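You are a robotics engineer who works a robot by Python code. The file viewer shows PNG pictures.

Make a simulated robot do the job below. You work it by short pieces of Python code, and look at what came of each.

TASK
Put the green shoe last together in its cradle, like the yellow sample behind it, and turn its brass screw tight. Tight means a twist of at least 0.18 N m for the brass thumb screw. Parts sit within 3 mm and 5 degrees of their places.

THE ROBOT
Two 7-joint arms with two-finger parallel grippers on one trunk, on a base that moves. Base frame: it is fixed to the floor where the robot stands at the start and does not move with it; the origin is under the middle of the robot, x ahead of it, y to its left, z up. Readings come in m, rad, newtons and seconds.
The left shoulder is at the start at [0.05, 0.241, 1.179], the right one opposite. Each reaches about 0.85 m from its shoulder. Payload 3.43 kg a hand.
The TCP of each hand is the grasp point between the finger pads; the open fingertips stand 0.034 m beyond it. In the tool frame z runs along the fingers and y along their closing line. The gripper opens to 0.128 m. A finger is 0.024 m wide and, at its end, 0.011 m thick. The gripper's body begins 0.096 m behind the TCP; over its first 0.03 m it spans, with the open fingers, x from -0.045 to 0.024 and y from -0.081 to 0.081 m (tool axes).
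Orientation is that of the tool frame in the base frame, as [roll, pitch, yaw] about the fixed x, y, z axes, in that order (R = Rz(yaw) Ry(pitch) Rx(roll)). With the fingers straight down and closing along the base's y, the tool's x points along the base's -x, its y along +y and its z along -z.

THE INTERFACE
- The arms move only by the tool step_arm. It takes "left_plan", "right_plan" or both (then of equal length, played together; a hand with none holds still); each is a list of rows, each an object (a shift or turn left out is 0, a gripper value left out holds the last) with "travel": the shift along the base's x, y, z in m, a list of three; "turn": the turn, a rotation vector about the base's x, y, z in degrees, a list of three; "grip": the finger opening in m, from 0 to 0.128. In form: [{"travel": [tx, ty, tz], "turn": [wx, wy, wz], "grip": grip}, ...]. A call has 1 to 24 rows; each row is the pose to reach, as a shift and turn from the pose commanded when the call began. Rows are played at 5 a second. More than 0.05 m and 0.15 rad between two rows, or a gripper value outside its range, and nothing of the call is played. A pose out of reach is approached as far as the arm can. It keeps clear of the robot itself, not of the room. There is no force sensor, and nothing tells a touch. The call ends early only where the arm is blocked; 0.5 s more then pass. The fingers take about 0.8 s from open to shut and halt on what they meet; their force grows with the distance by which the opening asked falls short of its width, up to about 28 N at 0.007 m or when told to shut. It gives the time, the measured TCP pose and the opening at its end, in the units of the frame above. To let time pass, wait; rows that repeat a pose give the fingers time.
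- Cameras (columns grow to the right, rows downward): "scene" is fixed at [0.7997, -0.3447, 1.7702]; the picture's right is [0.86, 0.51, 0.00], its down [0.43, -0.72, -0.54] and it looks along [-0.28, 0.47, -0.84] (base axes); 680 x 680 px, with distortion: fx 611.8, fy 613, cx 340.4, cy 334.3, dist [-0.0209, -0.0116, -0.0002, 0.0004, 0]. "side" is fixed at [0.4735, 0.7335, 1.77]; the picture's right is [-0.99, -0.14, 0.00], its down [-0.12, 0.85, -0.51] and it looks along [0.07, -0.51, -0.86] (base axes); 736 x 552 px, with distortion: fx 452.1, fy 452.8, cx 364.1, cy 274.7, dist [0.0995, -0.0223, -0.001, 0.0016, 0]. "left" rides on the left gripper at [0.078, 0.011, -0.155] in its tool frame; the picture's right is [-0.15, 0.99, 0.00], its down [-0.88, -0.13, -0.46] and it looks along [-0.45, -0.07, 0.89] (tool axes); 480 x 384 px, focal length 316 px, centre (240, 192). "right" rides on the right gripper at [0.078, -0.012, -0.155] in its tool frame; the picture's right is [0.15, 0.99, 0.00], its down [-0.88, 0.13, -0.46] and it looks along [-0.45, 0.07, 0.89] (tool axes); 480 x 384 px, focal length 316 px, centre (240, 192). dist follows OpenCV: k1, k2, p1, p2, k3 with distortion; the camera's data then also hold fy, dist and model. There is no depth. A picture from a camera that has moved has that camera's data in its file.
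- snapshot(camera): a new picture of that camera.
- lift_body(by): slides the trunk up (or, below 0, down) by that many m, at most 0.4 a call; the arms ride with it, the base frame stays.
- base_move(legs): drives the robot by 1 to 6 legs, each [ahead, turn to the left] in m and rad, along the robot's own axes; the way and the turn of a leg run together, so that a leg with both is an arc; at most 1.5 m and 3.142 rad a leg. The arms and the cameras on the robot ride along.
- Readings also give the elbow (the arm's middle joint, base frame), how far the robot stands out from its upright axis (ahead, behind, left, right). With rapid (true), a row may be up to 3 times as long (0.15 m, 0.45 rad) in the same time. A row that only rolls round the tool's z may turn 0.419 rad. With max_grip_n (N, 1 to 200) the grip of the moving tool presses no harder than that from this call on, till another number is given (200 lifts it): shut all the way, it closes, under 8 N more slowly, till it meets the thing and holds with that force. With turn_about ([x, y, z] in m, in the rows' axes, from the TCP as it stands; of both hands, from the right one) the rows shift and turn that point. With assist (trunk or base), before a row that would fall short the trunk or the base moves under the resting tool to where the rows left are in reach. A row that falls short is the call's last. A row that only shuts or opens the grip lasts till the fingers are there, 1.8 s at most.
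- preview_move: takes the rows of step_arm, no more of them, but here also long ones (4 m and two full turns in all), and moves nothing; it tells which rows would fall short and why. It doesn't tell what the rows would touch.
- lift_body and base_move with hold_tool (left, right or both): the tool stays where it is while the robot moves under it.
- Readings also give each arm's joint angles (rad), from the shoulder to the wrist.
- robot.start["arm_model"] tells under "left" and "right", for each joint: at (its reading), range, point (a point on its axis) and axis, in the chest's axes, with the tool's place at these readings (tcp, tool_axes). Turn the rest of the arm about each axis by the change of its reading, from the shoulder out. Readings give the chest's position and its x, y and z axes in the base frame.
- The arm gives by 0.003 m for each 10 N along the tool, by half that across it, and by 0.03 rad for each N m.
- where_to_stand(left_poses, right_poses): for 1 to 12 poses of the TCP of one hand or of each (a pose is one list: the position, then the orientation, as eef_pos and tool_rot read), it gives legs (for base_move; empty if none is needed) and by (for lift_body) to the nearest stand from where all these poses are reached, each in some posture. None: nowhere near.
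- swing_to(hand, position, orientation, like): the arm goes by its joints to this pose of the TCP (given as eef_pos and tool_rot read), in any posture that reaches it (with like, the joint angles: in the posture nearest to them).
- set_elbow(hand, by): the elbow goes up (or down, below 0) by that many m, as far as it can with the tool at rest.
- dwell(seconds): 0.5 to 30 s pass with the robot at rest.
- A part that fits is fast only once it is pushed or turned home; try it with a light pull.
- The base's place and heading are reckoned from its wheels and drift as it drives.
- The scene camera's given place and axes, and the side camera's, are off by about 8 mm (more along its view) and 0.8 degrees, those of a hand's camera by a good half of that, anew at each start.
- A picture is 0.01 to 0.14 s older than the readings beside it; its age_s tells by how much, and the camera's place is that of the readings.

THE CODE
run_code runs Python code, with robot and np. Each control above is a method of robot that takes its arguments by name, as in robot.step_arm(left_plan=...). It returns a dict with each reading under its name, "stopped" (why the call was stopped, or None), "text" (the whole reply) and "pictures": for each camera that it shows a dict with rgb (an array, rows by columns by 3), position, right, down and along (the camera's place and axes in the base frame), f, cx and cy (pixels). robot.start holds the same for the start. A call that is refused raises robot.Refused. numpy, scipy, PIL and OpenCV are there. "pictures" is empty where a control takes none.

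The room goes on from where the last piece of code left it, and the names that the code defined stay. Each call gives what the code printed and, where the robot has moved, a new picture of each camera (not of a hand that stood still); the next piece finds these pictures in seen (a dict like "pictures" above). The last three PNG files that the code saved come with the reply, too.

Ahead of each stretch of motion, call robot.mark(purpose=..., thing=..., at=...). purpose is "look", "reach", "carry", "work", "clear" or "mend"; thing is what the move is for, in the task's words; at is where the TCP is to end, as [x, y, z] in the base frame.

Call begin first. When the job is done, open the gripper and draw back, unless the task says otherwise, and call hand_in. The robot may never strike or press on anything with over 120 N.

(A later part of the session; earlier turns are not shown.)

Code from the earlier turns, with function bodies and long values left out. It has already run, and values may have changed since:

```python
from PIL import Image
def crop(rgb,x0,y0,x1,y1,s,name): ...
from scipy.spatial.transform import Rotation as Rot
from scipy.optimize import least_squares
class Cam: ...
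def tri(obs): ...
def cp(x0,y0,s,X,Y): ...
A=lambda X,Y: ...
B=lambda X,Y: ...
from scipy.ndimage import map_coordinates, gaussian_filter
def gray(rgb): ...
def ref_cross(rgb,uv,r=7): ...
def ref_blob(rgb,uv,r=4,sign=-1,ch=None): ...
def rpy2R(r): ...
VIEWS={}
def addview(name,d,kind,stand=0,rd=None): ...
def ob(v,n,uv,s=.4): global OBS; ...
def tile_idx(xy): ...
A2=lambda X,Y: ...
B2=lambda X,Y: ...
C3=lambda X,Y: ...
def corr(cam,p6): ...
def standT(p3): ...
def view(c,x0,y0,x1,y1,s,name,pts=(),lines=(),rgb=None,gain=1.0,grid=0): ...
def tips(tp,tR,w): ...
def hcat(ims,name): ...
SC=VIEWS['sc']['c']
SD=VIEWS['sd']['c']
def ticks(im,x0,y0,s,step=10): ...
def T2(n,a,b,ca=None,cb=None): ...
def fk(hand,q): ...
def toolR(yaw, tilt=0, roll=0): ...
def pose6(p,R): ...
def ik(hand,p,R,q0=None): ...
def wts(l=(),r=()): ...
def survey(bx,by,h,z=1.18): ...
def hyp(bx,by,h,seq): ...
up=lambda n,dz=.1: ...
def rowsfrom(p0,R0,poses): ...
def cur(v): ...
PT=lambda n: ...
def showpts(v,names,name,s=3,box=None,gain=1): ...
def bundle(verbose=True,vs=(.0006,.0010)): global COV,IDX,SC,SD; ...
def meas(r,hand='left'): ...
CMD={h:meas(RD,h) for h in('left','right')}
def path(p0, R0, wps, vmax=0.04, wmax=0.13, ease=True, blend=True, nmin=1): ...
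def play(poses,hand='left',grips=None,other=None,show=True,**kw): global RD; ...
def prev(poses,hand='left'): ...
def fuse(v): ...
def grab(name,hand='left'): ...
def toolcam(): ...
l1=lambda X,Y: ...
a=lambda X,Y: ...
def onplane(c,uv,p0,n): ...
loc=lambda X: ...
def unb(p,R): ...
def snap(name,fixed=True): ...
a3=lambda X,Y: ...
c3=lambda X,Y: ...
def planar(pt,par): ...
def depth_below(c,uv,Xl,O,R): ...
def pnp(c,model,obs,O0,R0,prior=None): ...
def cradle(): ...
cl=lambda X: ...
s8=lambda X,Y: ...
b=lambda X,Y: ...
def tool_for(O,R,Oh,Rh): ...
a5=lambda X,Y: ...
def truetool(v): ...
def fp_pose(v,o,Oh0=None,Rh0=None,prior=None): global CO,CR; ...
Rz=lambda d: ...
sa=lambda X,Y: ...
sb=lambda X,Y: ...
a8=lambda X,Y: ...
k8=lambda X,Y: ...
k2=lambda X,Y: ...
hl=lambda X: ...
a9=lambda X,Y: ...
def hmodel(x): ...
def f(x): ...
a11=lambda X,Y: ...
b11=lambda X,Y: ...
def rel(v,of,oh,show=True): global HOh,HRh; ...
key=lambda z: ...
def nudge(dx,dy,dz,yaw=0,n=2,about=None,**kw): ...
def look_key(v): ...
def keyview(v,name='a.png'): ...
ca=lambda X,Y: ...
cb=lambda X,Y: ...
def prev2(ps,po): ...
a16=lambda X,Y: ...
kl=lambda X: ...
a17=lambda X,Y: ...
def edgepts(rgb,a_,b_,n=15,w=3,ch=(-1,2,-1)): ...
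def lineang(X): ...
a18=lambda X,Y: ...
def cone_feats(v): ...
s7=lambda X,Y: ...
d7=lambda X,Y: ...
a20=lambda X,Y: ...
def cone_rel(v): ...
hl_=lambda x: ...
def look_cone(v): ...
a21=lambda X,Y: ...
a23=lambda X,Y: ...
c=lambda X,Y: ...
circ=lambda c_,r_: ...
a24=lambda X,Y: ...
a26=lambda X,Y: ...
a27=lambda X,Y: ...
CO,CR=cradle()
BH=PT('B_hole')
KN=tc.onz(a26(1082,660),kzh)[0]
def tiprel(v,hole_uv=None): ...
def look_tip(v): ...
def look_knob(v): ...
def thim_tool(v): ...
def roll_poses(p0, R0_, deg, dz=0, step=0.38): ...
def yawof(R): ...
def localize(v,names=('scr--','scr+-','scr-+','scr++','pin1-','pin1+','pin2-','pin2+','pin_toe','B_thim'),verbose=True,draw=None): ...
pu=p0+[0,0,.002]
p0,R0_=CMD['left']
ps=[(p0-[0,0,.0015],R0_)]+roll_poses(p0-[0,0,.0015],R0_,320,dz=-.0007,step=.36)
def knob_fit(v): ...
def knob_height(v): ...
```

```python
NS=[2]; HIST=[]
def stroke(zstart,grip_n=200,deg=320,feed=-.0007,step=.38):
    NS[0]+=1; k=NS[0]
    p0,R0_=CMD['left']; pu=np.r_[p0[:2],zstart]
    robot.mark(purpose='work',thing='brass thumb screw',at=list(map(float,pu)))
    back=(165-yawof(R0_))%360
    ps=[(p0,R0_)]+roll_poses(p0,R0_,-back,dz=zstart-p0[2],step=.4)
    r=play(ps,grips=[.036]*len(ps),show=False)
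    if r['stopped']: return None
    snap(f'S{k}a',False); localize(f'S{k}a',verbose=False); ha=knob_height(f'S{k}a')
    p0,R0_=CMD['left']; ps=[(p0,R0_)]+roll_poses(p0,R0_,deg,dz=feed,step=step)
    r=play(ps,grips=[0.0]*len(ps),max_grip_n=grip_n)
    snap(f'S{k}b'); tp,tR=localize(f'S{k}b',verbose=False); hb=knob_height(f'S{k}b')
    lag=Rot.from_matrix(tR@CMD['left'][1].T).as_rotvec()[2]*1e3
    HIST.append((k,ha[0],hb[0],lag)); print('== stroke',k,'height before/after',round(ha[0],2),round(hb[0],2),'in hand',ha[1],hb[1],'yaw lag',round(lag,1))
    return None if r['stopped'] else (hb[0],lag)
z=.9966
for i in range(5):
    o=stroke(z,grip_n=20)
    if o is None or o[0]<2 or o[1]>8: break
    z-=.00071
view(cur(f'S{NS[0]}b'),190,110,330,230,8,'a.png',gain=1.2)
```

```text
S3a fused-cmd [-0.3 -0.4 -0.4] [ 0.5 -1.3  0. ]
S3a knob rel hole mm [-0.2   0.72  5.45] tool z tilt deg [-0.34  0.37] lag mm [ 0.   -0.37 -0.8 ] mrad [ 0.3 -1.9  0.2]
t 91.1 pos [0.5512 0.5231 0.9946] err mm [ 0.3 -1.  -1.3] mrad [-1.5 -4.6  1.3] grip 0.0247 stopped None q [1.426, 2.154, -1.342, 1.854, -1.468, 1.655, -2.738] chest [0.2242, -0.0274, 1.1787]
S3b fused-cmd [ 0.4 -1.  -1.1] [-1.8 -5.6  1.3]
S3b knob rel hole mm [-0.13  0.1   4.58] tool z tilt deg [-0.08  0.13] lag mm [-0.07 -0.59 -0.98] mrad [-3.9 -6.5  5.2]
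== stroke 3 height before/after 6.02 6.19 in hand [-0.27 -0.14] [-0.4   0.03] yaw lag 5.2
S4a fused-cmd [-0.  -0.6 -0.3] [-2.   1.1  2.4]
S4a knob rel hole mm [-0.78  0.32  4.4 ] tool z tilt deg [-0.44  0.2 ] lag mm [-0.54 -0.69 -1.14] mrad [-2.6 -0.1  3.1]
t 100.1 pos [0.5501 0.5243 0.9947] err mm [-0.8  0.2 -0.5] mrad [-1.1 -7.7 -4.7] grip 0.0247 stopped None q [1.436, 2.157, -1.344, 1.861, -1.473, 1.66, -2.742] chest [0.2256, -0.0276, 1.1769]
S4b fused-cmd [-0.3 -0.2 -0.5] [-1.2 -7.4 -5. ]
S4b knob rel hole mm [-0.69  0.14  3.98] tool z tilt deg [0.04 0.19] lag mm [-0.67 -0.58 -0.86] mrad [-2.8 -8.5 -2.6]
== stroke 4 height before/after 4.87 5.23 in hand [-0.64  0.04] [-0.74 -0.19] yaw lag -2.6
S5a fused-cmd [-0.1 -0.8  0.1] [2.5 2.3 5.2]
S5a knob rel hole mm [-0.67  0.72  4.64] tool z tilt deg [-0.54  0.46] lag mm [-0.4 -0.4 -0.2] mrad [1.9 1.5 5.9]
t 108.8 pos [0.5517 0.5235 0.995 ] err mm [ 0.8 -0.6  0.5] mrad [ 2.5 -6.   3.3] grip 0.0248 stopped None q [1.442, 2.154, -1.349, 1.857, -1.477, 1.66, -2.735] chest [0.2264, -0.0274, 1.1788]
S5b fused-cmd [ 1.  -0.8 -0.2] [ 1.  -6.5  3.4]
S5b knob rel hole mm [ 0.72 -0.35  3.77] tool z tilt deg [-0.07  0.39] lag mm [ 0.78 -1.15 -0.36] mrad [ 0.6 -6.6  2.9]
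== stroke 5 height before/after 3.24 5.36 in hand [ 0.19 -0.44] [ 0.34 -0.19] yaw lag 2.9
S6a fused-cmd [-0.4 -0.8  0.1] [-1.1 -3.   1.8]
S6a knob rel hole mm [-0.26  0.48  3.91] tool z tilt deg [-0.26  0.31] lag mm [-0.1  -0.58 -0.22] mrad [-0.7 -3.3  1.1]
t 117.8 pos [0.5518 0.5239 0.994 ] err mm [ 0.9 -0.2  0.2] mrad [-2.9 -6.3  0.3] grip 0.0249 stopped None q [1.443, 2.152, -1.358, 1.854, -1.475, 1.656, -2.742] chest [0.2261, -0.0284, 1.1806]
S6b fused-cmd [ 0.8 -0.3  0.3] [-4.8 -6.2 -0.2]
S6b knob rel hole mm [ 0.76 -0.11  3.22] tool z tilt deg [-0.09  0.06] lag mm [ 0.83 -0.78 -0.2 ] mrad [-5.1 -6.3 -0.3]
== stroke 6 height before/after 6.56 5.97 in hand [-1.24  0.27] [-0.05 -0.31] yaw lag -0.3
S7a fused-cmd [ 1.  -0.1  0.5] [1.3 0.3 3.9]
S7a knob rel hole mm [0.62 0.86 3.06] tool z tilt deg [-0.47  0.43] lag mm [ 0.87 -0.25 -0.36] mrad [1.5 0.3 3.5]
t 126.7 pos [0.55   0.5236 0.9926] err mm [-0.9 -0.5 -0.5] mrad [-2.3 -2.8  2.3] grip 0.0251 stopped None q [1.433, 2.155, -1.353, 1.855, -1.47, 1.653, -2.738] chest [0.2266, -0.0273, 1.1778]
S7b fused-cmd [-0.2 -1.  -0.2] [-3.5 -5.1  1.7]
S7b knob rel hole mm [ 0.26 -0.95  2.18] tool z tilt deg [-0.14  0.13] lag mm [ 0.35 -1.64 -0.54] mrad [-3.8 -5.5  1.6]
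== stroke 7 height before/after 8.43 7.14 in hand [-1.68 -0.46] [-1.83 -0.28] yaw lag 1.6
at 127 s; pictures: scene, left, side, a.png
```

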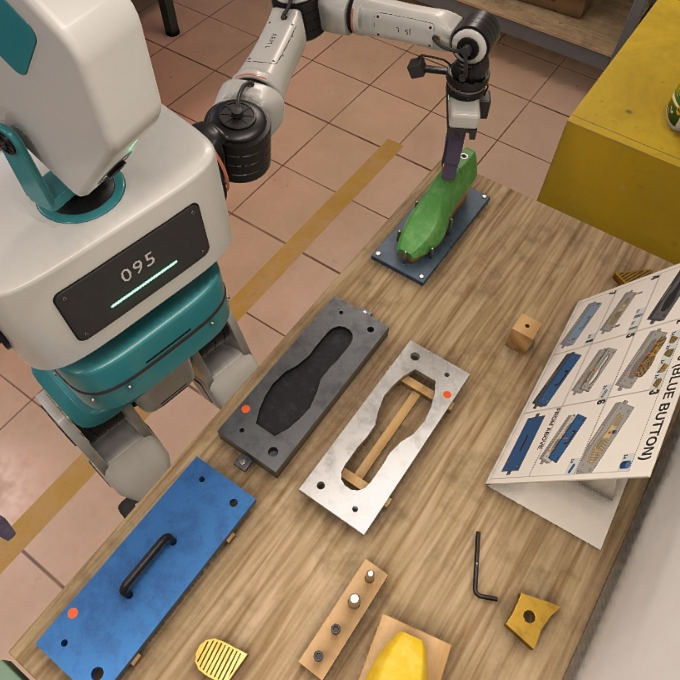

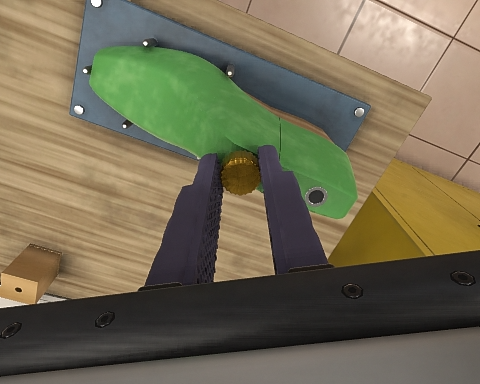

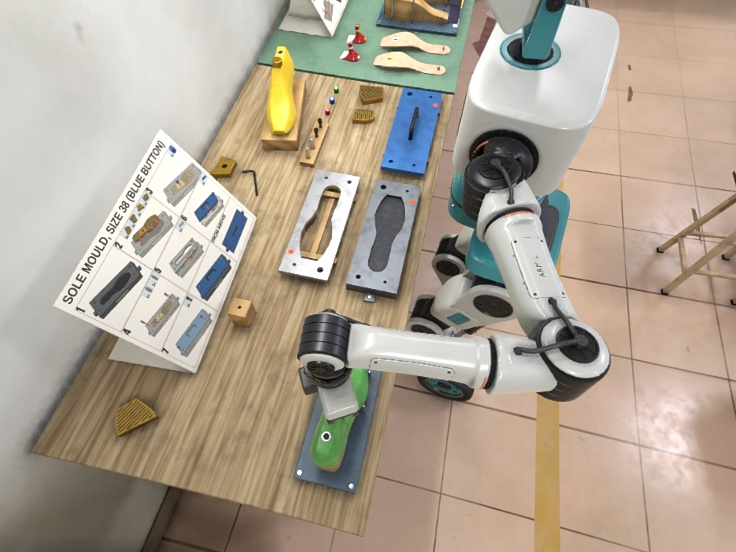

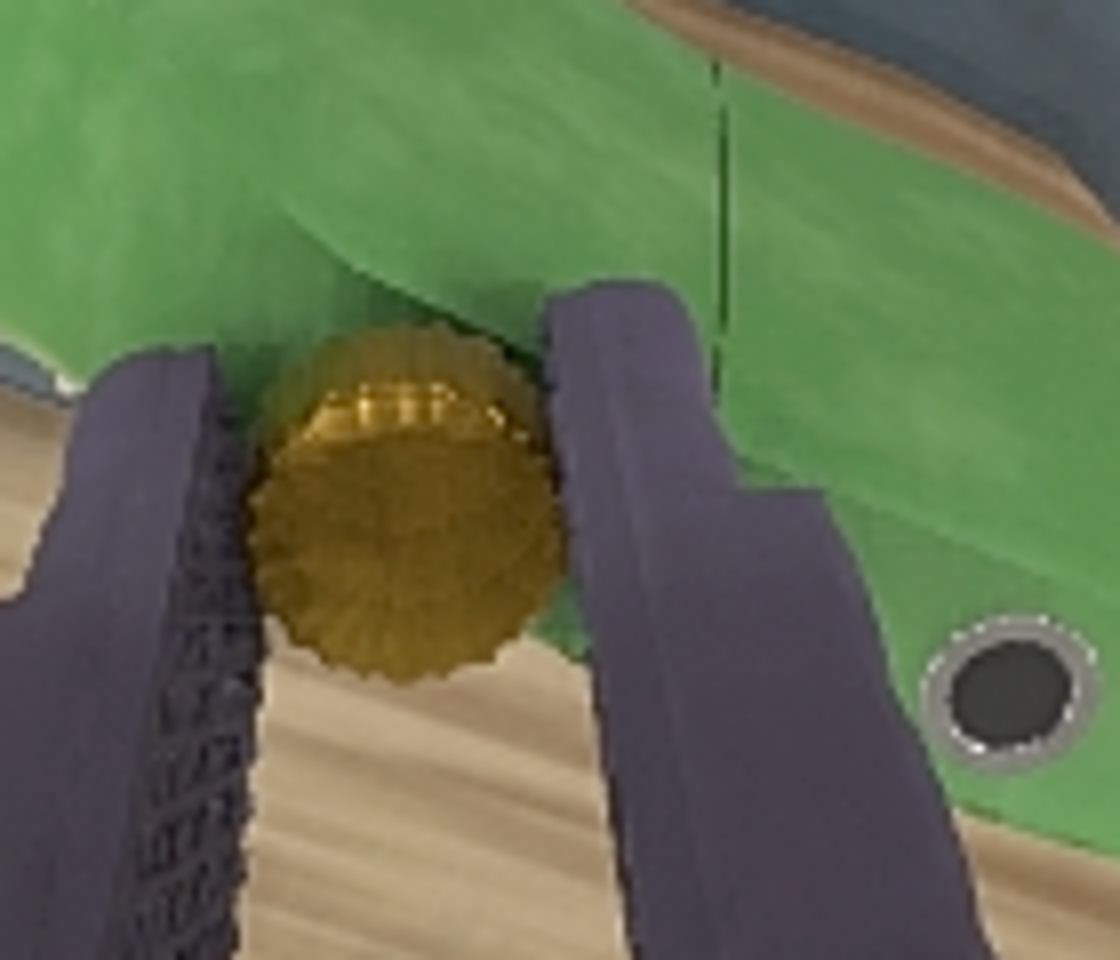

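```python
vs=['L23','L32','L35']+[f'S{k}b' for k in range(3,8)]
for v in vs:
    V=VIEWS[v]; uv=ref_blob(V['side'],ref_blob(V['side'],(327,436.7),3.6),3.2); print(v,np.round(uv,2),np.round(cl(SD.onz(uv,PT('B_thim')[2]))[0]*1e3,1))
hcat([view(cur(v),205,135,275,205,5,None,gain=1.2) for v in ['L35','S3b','S4b']],'t1.png')
im1=[view(cur(v),190,120,290,205,4,None,gain=1.2) for v in ['L33','S3a','S4a','S5a','S6a','S7a']]
im2=[view(cur(v),190,120,290,205,4,None,gain=1.2) for v in ['L35','S3b','S4b','S5b','S6b','S7b']]
def grid(ims,nc,name):
    w,h=ims[0].size; o=Image.new('RGB',(w*nc,h*((len(ims)+nc-1)//nc)))
    for i,m in enumerate(ims): o.paste(m,((i%nc)*w,(i//nc)*h))
    o.save(name)
grid(im1+im2,3,'a.png')
hcat([view(cur('L35'),60,0,380,230,3,None,gain=1.2).crop((0,0,960,690))],'t2.png')
grid([view(cur(v),60,0,380,230,3,None,gain=1.2) for v in('L35','S7b')],1,'b.png')
grid([view(SC,390,140,490,275,7,None,rgb=VIEWS[v]['scene']) for v in('L35','S7b')],2,'c.png')
```

```text
L23 [328.15 436.66] [-80.6  -0.9 954.7]
L32 [328.21 436.6 ] [-80.5  -1.  954.7]
L35 [328.01 436.58] [-80.5  -0.6 954.7]
S3b [327.76 436.61] [-80.7  -0.3 954.7]
S4b [327.92 436.63] [-80.7  -0.5 954.7]
S5b [326.78 436.29] [-80.6   1.5 954.7]
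S6b [325.72 435.94] [-80.4   3.4 954.7]
S7b [325.86 435.9 ] [-80.3   3.2 954.7]
at 127 s; pictures: t2.png, b.png, c.png
```

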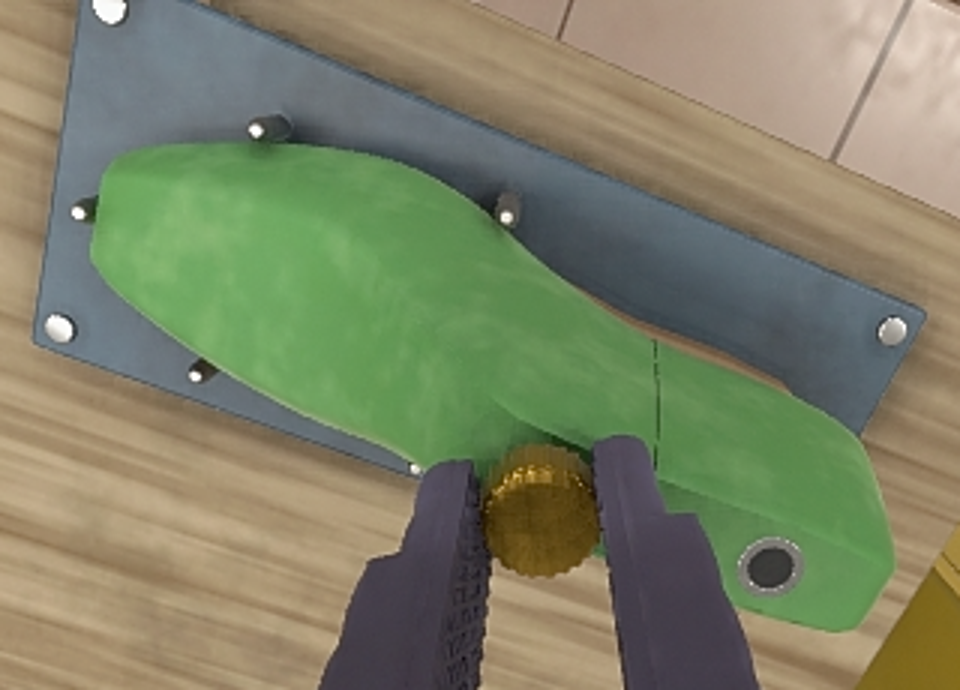

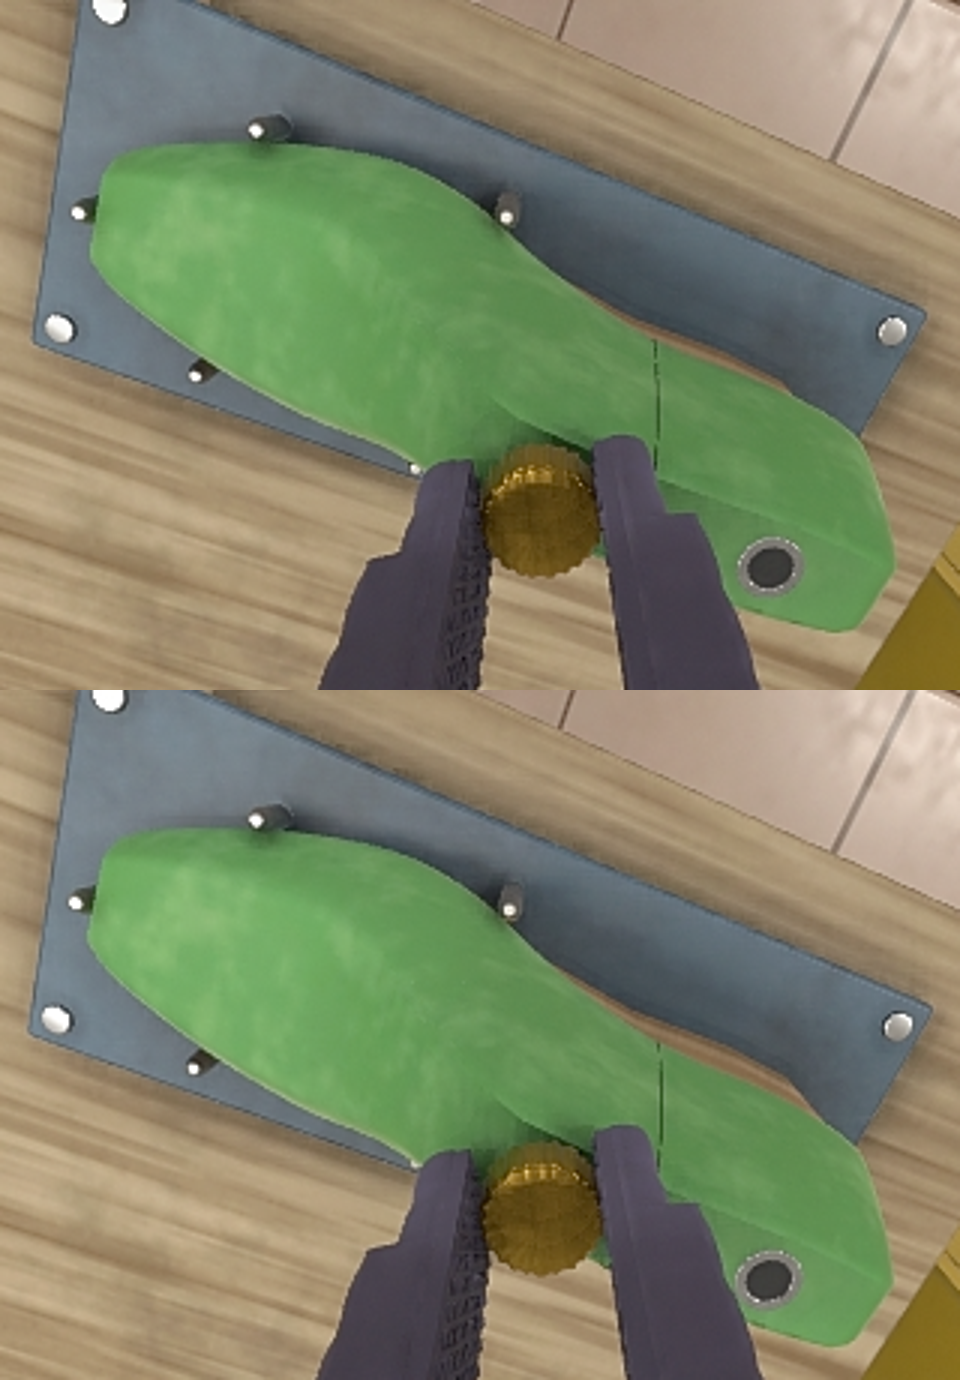

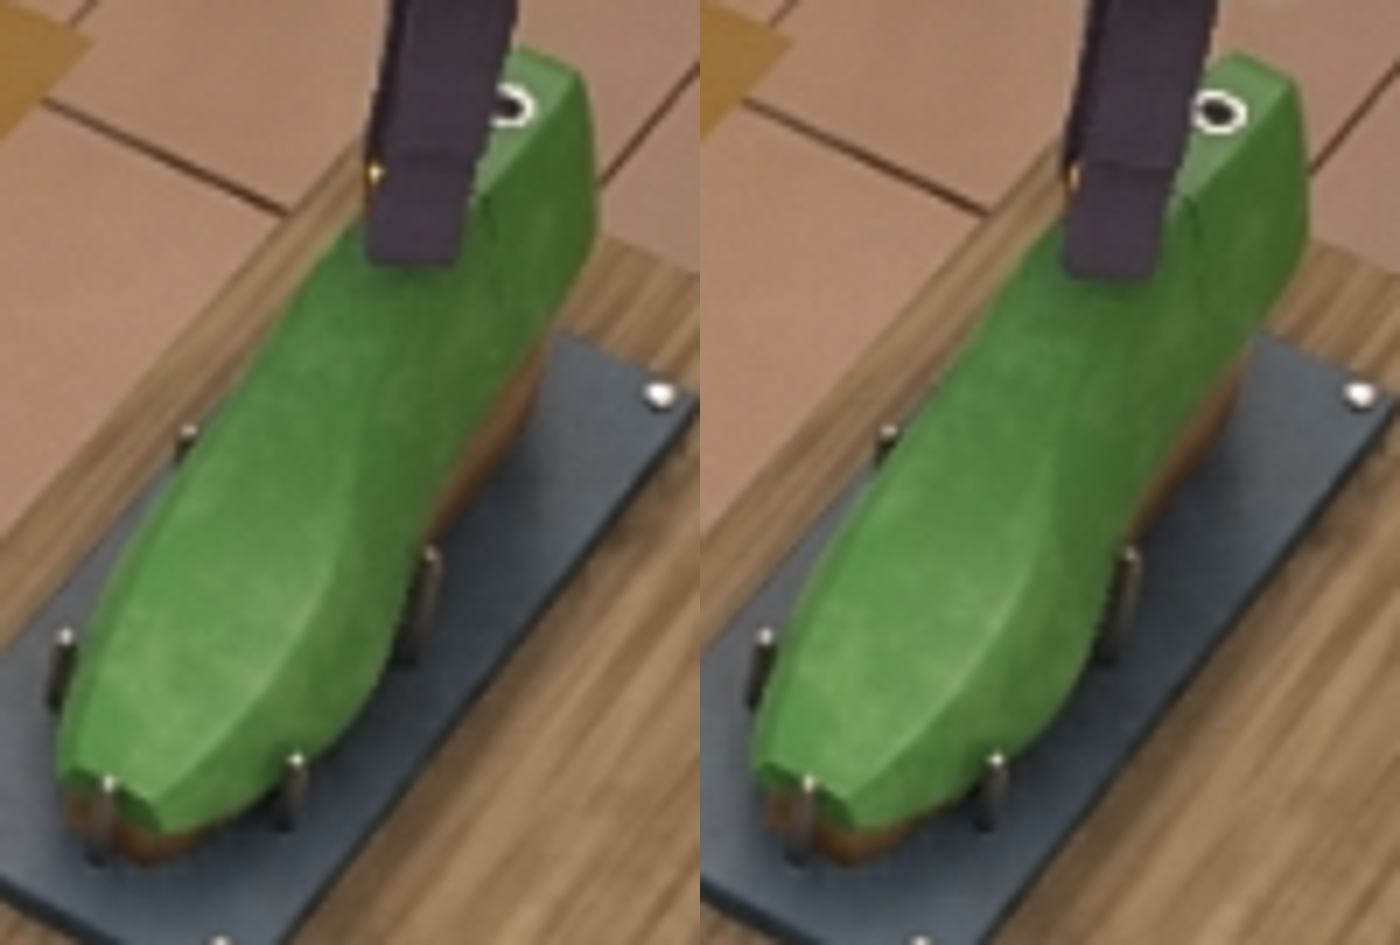

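```python
CRN=('scr--','scr+-','pin1-','pin1+','pin2-','pin2+','pin_toe')
import io,contextlib
def quiet(f,*a_,**k_):
    with contextlib.redirect_stdout(io.StringIO()): return f(*a_,**k_)
TH0=PT('B_thim').copy(); d0=BH-TH0; YAW0=np.degrees(np.arctan2(d0[1],d0[0])); LH=np.linalg.norm(d0[:2])
def last_pose(v):
    quiet(localize,v,CRN,False); c_=cur(v); uv=c_.proj(TH0)[0]
    for _ in range(3): uv=ref_blob(c_.rgb,uv,12)
    uv=ref_blob(c_.rgb,uv,10.5); th=c_.onz(uv,TH0[2])[0]
    # toe outline: side of the forepart near pin1, as a second point
    return th,uv
def side_edges(v,th):
    c_=cur(v); R_=Rz(YAW0); out=[]
    for (x0,y0,x1,y1,z) in[(.105,-.0345,.135,-.022,.853)]: pass
for v in ['L31','L32','L33','L35']+[f'S{k}{s}' for k in range(3,8) for s in'ab']:
    th,uv=last_pose(v); c_=cur(v); t_=cl(th)[0]
    # the last pivots about its ball (u=0.04): hole follows the thimble in proportion
    h0=cl(BH)[0]; t0=cl(TH0)[0]; hv=h0+[t_[0]-t0[0],(t_[1]-t0[1])*(.04-h0[0])/(.04-t0[0]),0]; Hh=CO+CR@hv
    kuv,xy=knob_fit(v); d=c_.ray(kuv)[0]; h=d[:2]/np.linalg.norm(d[:2]); s=((Hh-c_.p)[:2]@h)/np.linalg.norm(d[:2]); X=c_.p+s*d
    print(v,'thimble',np.round(t_*1e3,1),'knob h',round((X[2]-BH[2]-.013)*1e3,2),'cross',np.round((X-Hh)[:2]*1e3,2))
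grid(im1+im2,3,'a.png')
```

```text
L31 thimble [-80.5  -1.3 954.7] knob h 7.41 cross [0.13 0.3 ]
L32 thimble [-80.6  -1.  954.7] knob h 7.79 cross [ 0.02 -0.08]
L33 thimble [-80.7  -1.3 954.7] knob h 7.29 cross [0.13 0.29]
L35 thimble [-80.4  -0.3 954.7] knob h 7.12 cross [-0.02  0.08]
S3a thimble [-80.7  -0.9 954.7] knob h 6.21 cross [0.19 0.44]
S3b thimble [-80.5  -0.1 954.7] knob h 6.41 cross [-0.03  0.1 ]
S4a thimble [-80.9  -0.2 954.7] knob h 5.41 cross [0.   0.01]
S4b thimble [-80.7  -0.3 954.7] knob h 5.4 cross [-0.03  0.1 ]
S5a thimble [-80.6  -0.6 954.7] knob h 3.53 cross [-0.02 -0.04]
S5b thimble [-80.4   1.4 954.7] knob h 2.8 cross [-0.04  0.11]
S6a thimble [-80.7   1.1 954.7] knob h 3.78 cross [0.14 0.34]
S6b thimble [-80.6   3.1 954.7] knob h 1.45 cross [-0.13  0.46]
S7a thimble [-80.8   3.2 954.7] knob h 3.59 cross [0.06 0.13]
S7b thimble [-80.4   3.3 954.7] knob h 2.66 cross [-0.09  0.31]
at 127 s; pictures: a.png
```

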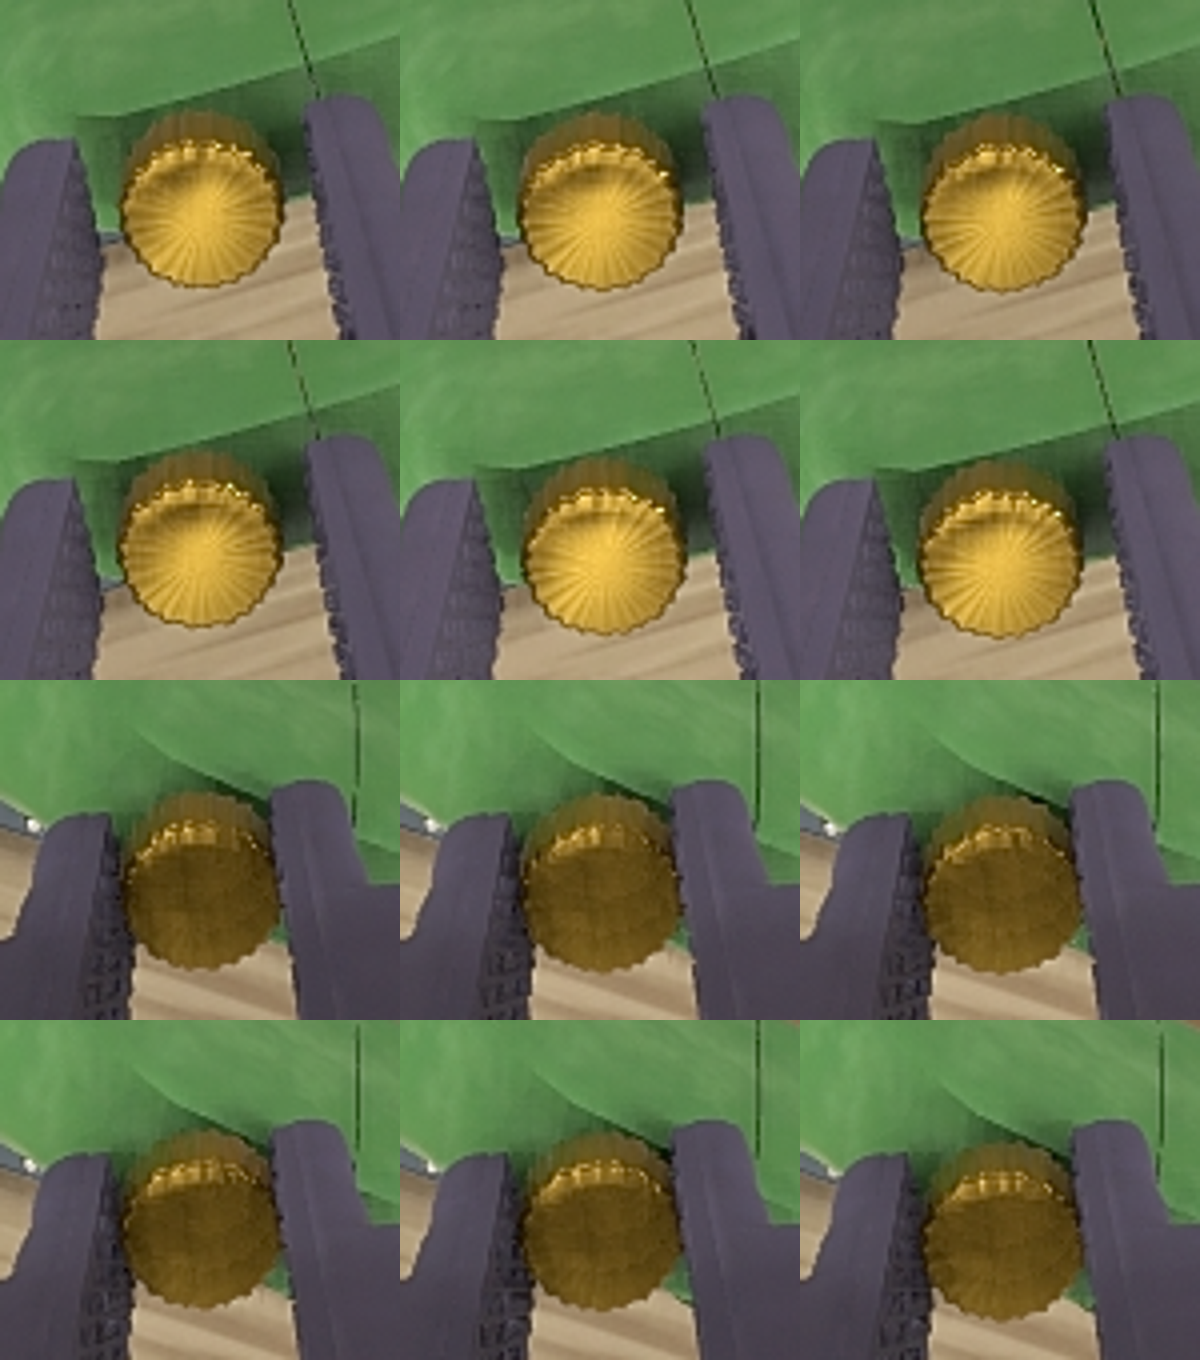

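```python
def knurl(v,show=False):
    rgb=cur(v).rgb.astype(float); sat=(rgb[...,0]-rgb[...,2])/(rgb.sum(2)+30); tc=toolcam(); uv,xy=knob_fit(v)
    A_=np.radians(np.arange(130,231,1.)); rs=np.linspace(.0105,.0150,19); R_=[]
    for a_ in A_:
        q=tc.proj(np.c_[xy[0]+rs*np.cos(a_),xy[1]+rs*np.sin(a_),np.full(len(rs),KN[2])]); pr=map_coordinates(sat,[q[:,1],q[:,0]],order=1)
        R_.append(((pr-pr[-3:].mean())/(pr[:3].mean()-pr[-3:].mean())).clip(0,1).sum())
    R_=np.array(R_); R_=R_-np.polyval(np.polyfit(A_,R_,3),A_); w=np.hanning(len(A_))
    Z={n:(R_*w*np.exp(-1j*n*A_)).sum() for n in(20,22,24,26,28,30)}
    return Z
for k in range(3,8):
    za,zb=knurl(f'S{k}a'),knurl(f'S{k}b'); print(k,{n:round(abs(za[n]),1) for n in za},'phase a,b (deg of knob)',round(np.degrees(np.angle(za[24]))/24,1),round(np.degrees(np.angle(zb[24]))/24,1),round(abs(zb[24]),1))
def gap_a(v):
    c_=cur(v); rgb=c_.rgb; tp,tR=truetool(v); uv,xy=knob_fit(v)
    th,_=last_pose(v)
    R_=Rz(YAW0); L_=[c_.proj(th+R_@[x,-.0112,-.0007])[0] for x in(.018,.045)]
    e1=edgepts(rgb,c_.proj(th+R_@[.0385,-.0115,-.0007])[0],c_.proj(th+R_@[.046,-.012,-.0007])[0],n=6,w=5,ch=(0,1,0))
    E=c_.onz(e1,BH[2]); 
    # near rim of the knob's lower edge
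    g=rgb.astype(float); f_=g[...,0]-g[...,1]; P_=[]
    for a_ in np.radians(np.arange(235,286,5)):
        k=np.arange(20,32,.25); pr=map_coordinates(f_,[uv[1]+k*np.sin(a_),uv[0]+k*np.cos(a_)],order=1); d=-np.gradient(pr); d=np.clip(d-.5*d.max(),0,None); P_.append(uv+(d*k).sum()/d.sum()*np.array([np.cos(a_),np.sin(a_)]))
    Q=c_.onz(np.array(P_),BH[2]); ed=Rz(YAW0-4.4)[:,0]; nn=np.cross([0,0,1],ed)
    gap=np.sort((Q-E.mean(0))@nn)[:3].mean(); d=c_.ray(P_[5])[0]; sl=(d[:2]@nn[:2])/-d[2]
    return round(gap*1e3,2),round(sl,2),round((gap+.00025)/sl*1e3,2)
for v in['L30','L33']+[f'S{k}a' for k in range(3,8)]: print(v,gap_a(v))
```

```text
3 {20: np.float64(10.0), 22: np.float64(11.1), 24: np.float64(9.4), 26: np.float64(4.8), 28: np.float64(2.2), 30: np.float64(3.2)} phase a,b (deg of knob) 7.5 -7.3 18.4
4 {20: np.float64(5.8), 22: np.float64(9.4), 24: np.float64(9.8), 26: np.float64(6.6), 28: np.float64(2.6), 30: np.float64(0.4)} phase a,b (deg of knob) 4.2 4.0 18.4
5 {20: np.float64(5.8), 22: np.float64(10.0), 24: np.float64(9.8), 26: np.float64(6.2), 28: np.float64(2.4), 30: np.float64(0.6)} phase a,b (deg of knob) -1.8 -3.8 21.0
6 {20: np.float64(5.2), 22: np.float64(7.1), 24: np.float64(8.1), 26: np.float64(5.2), 28: np.float64(1.2), 30: np.float64(2.7)} phase a,b (deg of knob) 5.5 -5.9 22.6
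7 {20: np.float64(4.6), 22: np.float64(7.6), 24: np.float64(7.7), 26: np.float64(4.2), 28: np.float64(1.0), 30: np.float64(1.0)} phase a,b (deg of knob) 2.8 6.4 17.4
L30 (np.float64(2.84), np.float64(0.33), np.float64(9.4))
L33 (np.float64(2.33), np.float64(0.33), np.float64(7.91))
S3a (np.float64(1.78), np.float64(0.33), np.float64(6.2))
S4a (np.float64(1.4), np.float64(0.33), np.float64(5.08))
S5a (np.float64(1.09), np.float64(0.32), np.float64(4.17))
S6a (np.float64(0.74), np.float64(0.33), np.float64(2.95))
S7a (np.float64(0.55), np.float64(0.33), np.float64(2.42))
at 127 s; pictures: none, as the robot has not moved
```

```python
p0,R0_=CMD['left']
robot.mark(purpose='work',thing='brass thumb screw',at=list(map(float,p0)))
pu=p0+[.0012,-.0004,0]
ps=[(p0,R0_)]+roll_poses(p0,R0_,-150,step=.4)
play(ps,grips=[.038]*len(ps),show=False); snap('S8m')
p0,R0_=CMD['left']; ps=roll_poses(p0,R0_,-170,step=.4)
ps=[(p0+(pu-p0)*(i+1)/len(ps),q[1]) for i,q in enumerate(ps)]
play(ps,show=False); snap('S8a')
for v in('S8m','S8a'): quiet(localize,v,CRN,False)
grid([view(cur(v),190,120,290,205,9,None,gain=1.3) for v in('S8m','S8a')],1,'a.png')
grid([view(SC,425,145,480,195,14,None,rgb=VIEWS[v]['scene'],gain=1.2) for v in('S8m','S8a')],2,'b.png')
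view(cur('S8m'),80,0,420,280,4,'c.png',gain=1.2)
```

```text
S8m fused-cmd [ 0.8 -1.6 -0.3] [-3.8  0.6  3.5]
S8a fused-cmd [ 0.  -1.3 -0.4] [-0.8 -2.5  3.8]
at 132 s; pictures: scene, left, side, a.png, b.png, c.png
```

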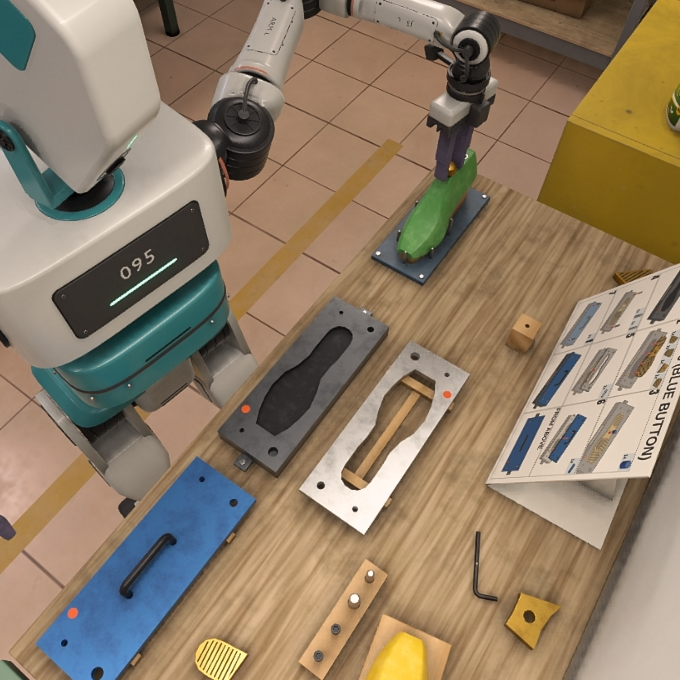

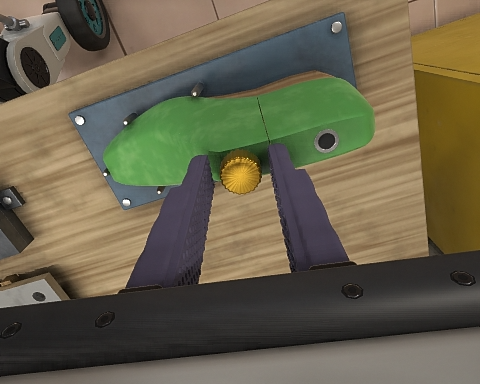

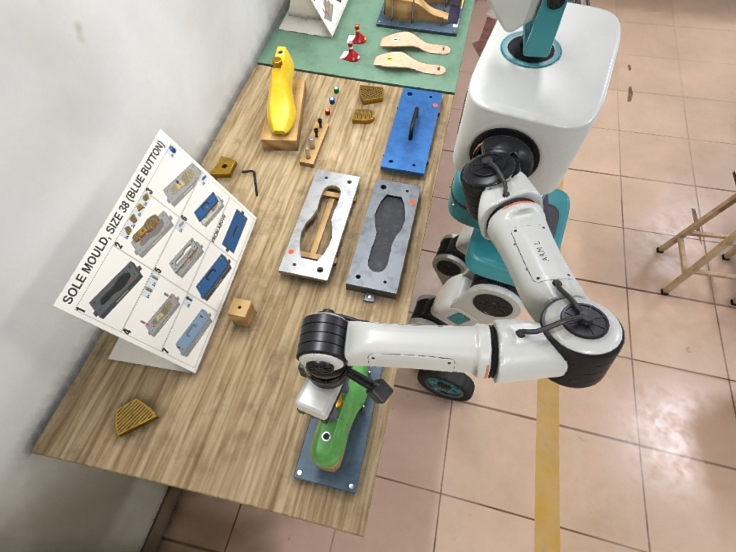

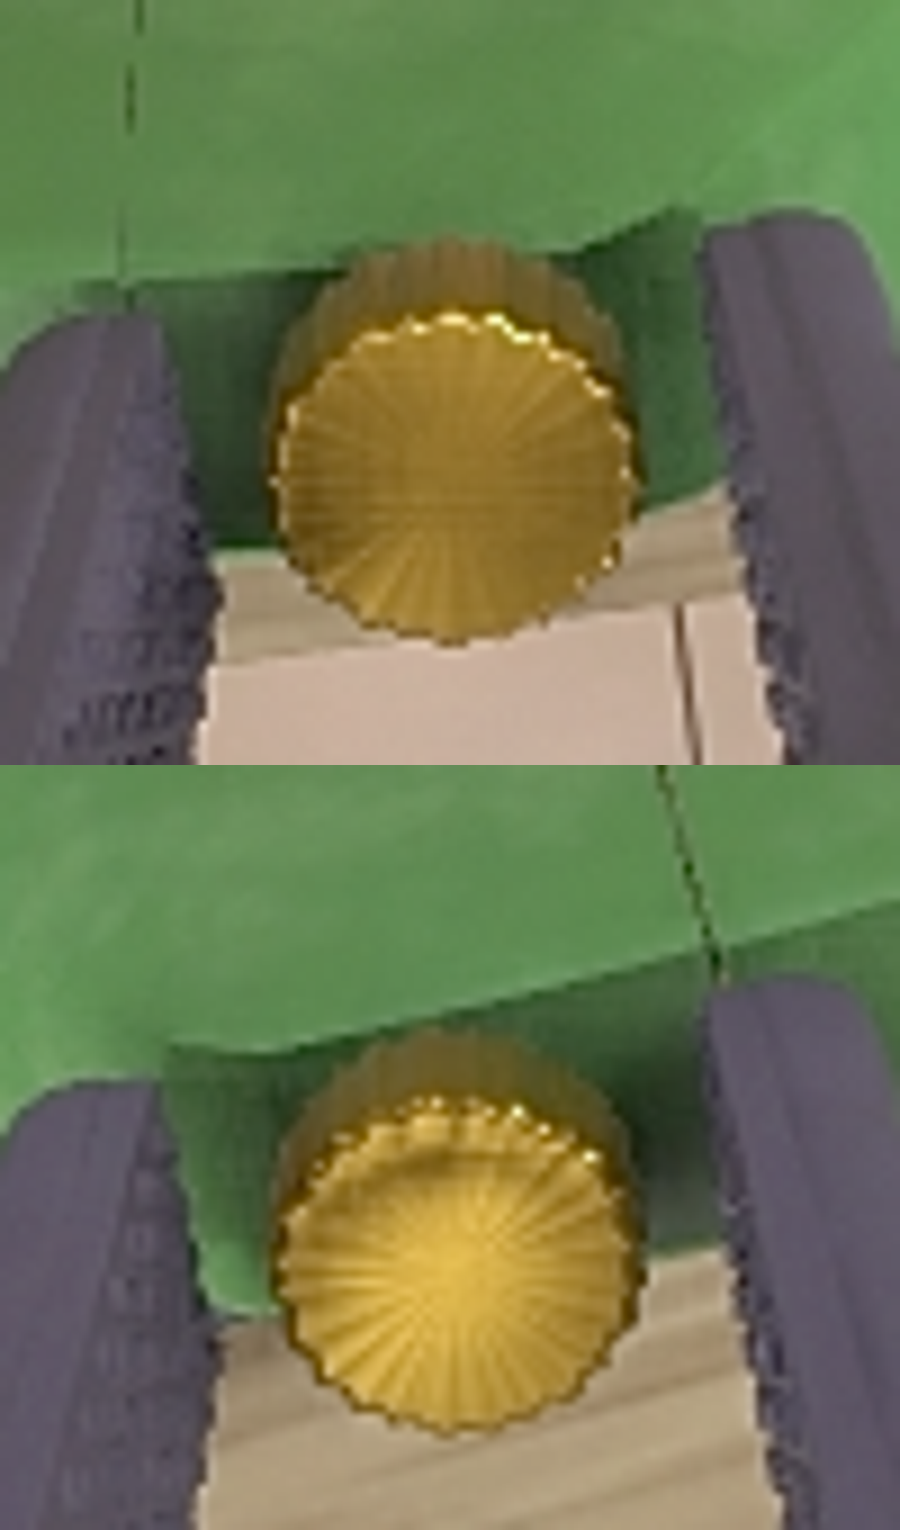

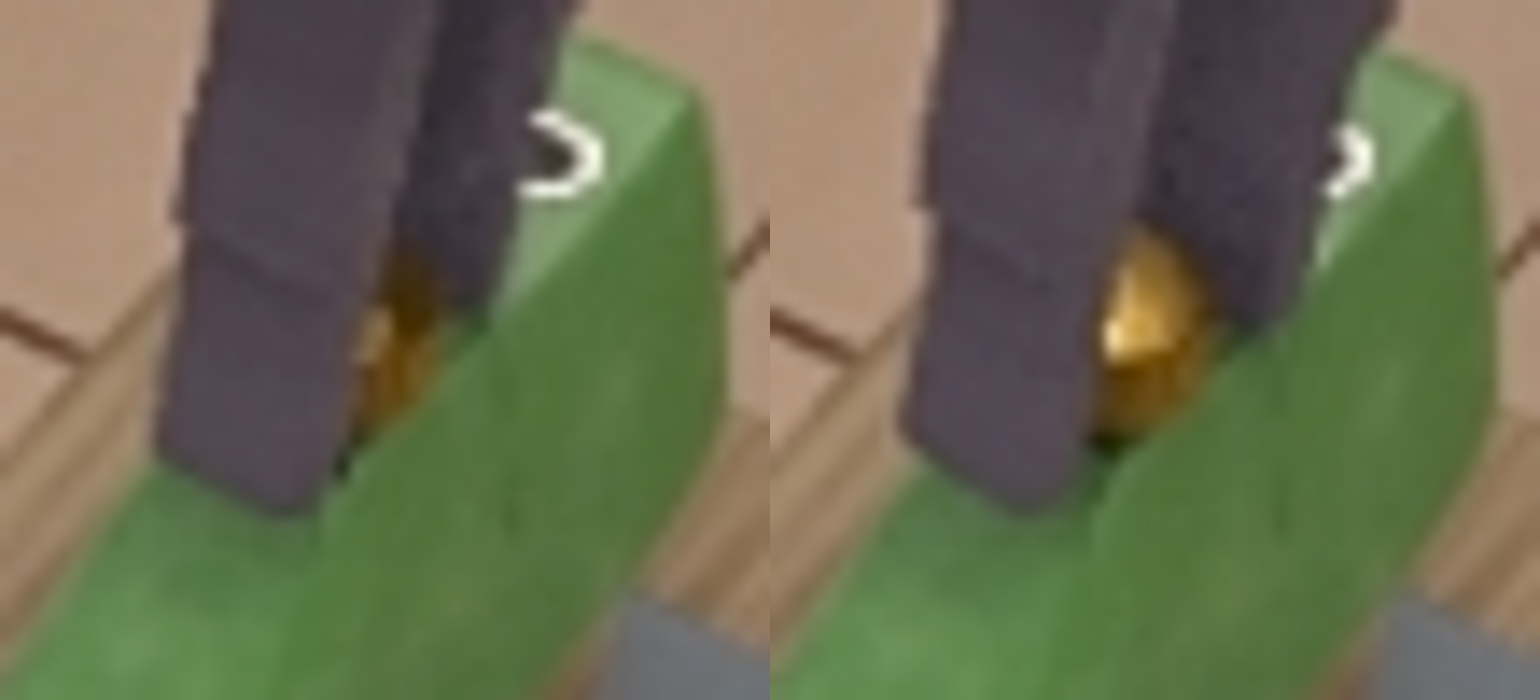

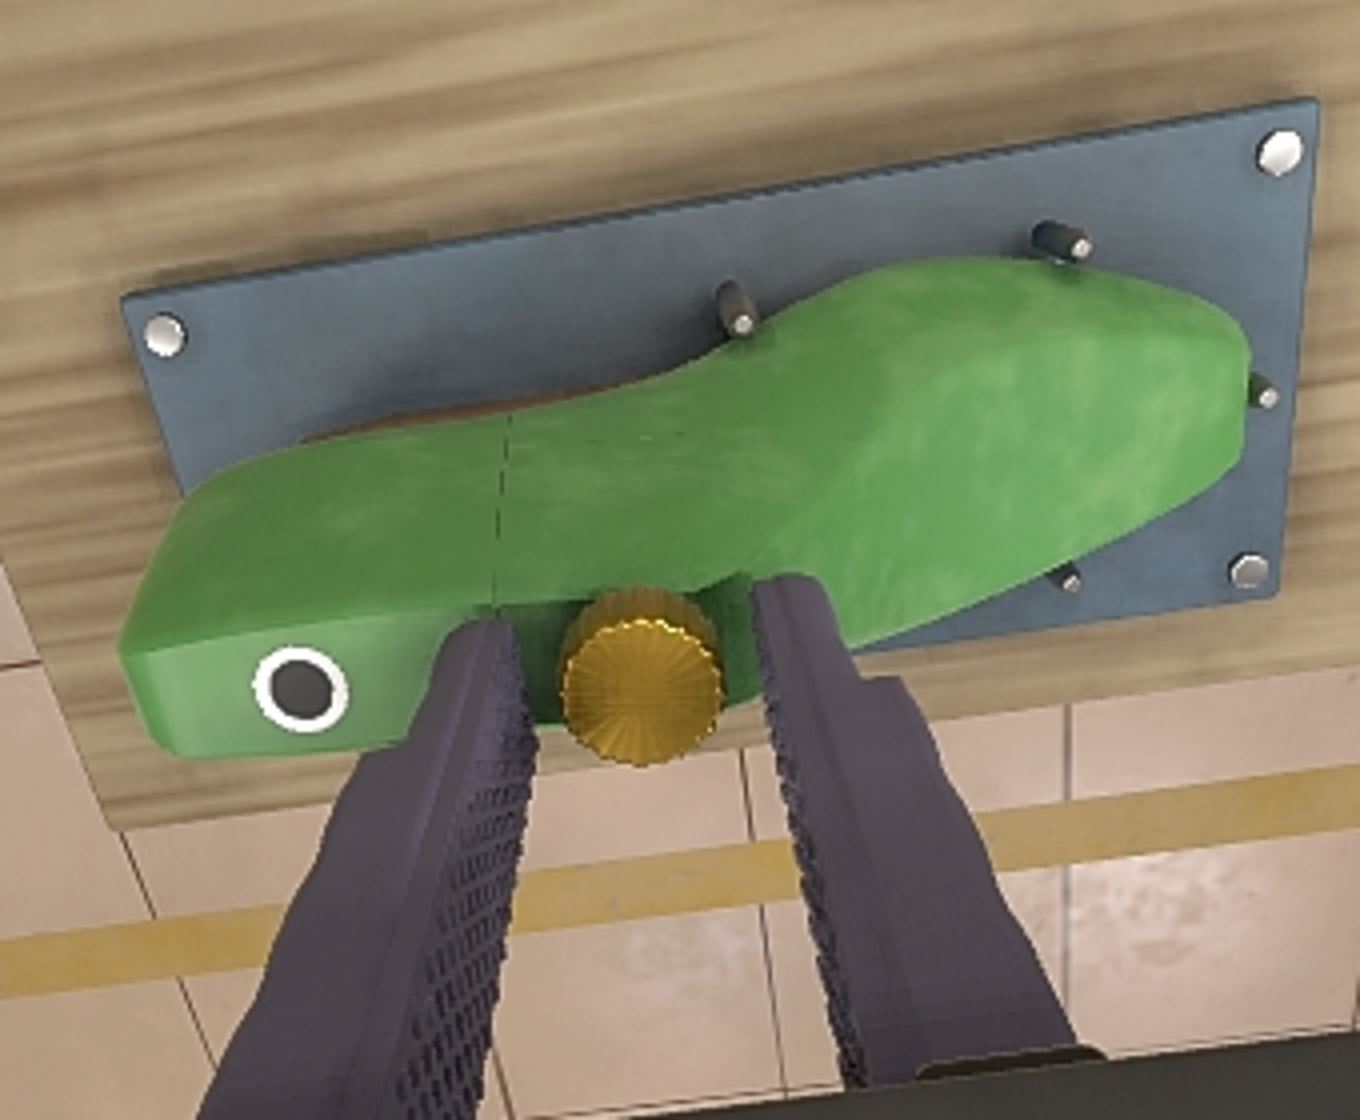

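```python
m9=lambda X,Y:cp(190,120,9,X,Y); a9_=lambda X,Y:cp(190,120,9,X,Y-765)
cm,ca_=cur('S8m'),cur('S8a')
thm=ref_blob(cm.rgb,cp(80,0,4,301,689),10.5); tha=ref_blob(ca_.rgb,(326,140),10.5)
TH,e=tri([(cm,thm),(ca_,tha)]); print('thimble',cl(TH)*1e3,e)
KT,e=tri([(cm,m9(456,480)),(ca_,a9_(459,1270))]); print('knob top',cl(KT)*1e3,e)
print('with rim fit',cl(tri([(cm,knob_fit('S8m')[0]),(ca_,knob_fit('S8a')[0])])[0])*1e3)
zt=TH[2]-.0008
print('edges +',np.round(cl(cm.onz([m9(150,282),m9(330,267),m9(580,250)],zt))*1e3,1)); print('edges -',np.round(cl(ca_.onz([a9_(290,1052),a9_(500,1000),a9_(700,952)],zt))*1e3,1))
print('far edge seen from +',np.round(cl(cm.onz([m9(230,549),m9(660,508)],zt))*1e3,1))
print('radius',np.linalg.norm(cm.onz([m9(268,490),m9(643,475),m9(460,645)],KT[2]-.0005)-KT,axis=1)*1e3)
for r_ in(.0125,.0128,.013):
    out=[]
    for c_,uv in((cm,m9(455,235)),(ca_,a9_(455,1027))):
        zs=np.linspace(.945,.975,301); Q=np.array([c_.onz(uv,z)[0] for z in zs]); out.append(zs[np.abs(np.linalg.norm(Q[:,:2]-KT[:2],axis=1)-r_).argmin()])
    print(r_,'lower rim z',np.round(out,4),'above top',np.round((np.array(out)-zt)*1e3,1))
print(gap_a('S8a'), 'phase',np.degrees(np.angle(knurl('S8a')[24]))/24)
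```

```text
thimble [[-80.3485   3.1137 954.3758]] [array([-0.16,  0.01]), array([-0.17,  0.  ])]
knob top [[-22.5094   1.5504 971.5388]] [array([-0.42, -0.04]), array([-0.42,  0.04])]
with rim fit [[-22.6537   1.6321 971.3539]]
edges + [[-43.1  12.4 953.6]
 [-30.   11.6 953.6]
 [-11.8  10.1 953.6]]
edges - [[-14.2 -11.2 953.6]
 [-29.9 -10.  953.6]
 [-44.6  -8.9 953.6]]
far edge seen from + [[-41.4  -9.7 953.6]
 [ -8.5 -11.2 953.6]]
radius [12.7369 13.1169 13.0915]
0.0125 lower rim z [0.9571 0.957 ] above top [3.5 3.4]
0.0128 lower rim z [0.958  0.9579] above top [4.4 4.3]
0.013 lower rim z [0.9585 0.9584] above top [4.9 4.8]
(np.float64(0.47), np.float64(0.33), np.float64(2.17)) phase 0.4682965841432159
at 132 s; pictures: none, as the robot has not moved
```

```python
frames=[VIEWS[v]['side'].astype(float) for v in VIEWS if 'side' in VIEWS[v] and v not in('L16','L17','L18')]
avg=np.mean(frames,0).astype(np.uint8); print(len(frames))
y10=lambda X,Y:cp(255,40,10,X,Y); s8_=lambda X,Y:cp(360,610,8,X-600,Y)
t1,e=tri([(SD,y10(297,912)),(SC,s8_(932,173))]); print(t1,e)
t2,e=tri([(SD,y10(194,908)),(SC,s8_(1098,245))]); print(t2,e)
b1,e=tri([(SD,y10(420,1003)),(SC,s8_(785,30))]); print(b1,e)
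b2,e=tri([(SD,y10(62,997)),(SC,s8_(1332,282))]); print(b2,e)
view(SD,264,40,296,78,26,'a.png',rgb=avg)
hcat([view(cur('L3'),0,110,60,200,10,None,gain=1.6),view(SC,520,280,556,322,20,None,rgb=VIEWS['L26']['scene'],gain=1.5)],'b.png')
```

```text
35
[ 0.8295 -0.2159  0.8771] [array([ 0.07, -0.  ]), array([0.14, 0.03])]
[ 0.8579 -0.2124  0.8778] [array([-0.04,  0.  ]), array([-0.08, -0.02])]
[ 0.7968 -0.206   0.8584] [array([-0.43,  0.03]), array([-0.85, -0.2 ])]
[ 0.8955 -0.1952  0.8569] [array([-0.18, -0.  ]), array([-0.37, -0.08])]
at 132 s; pictures: a.png, b.png
```

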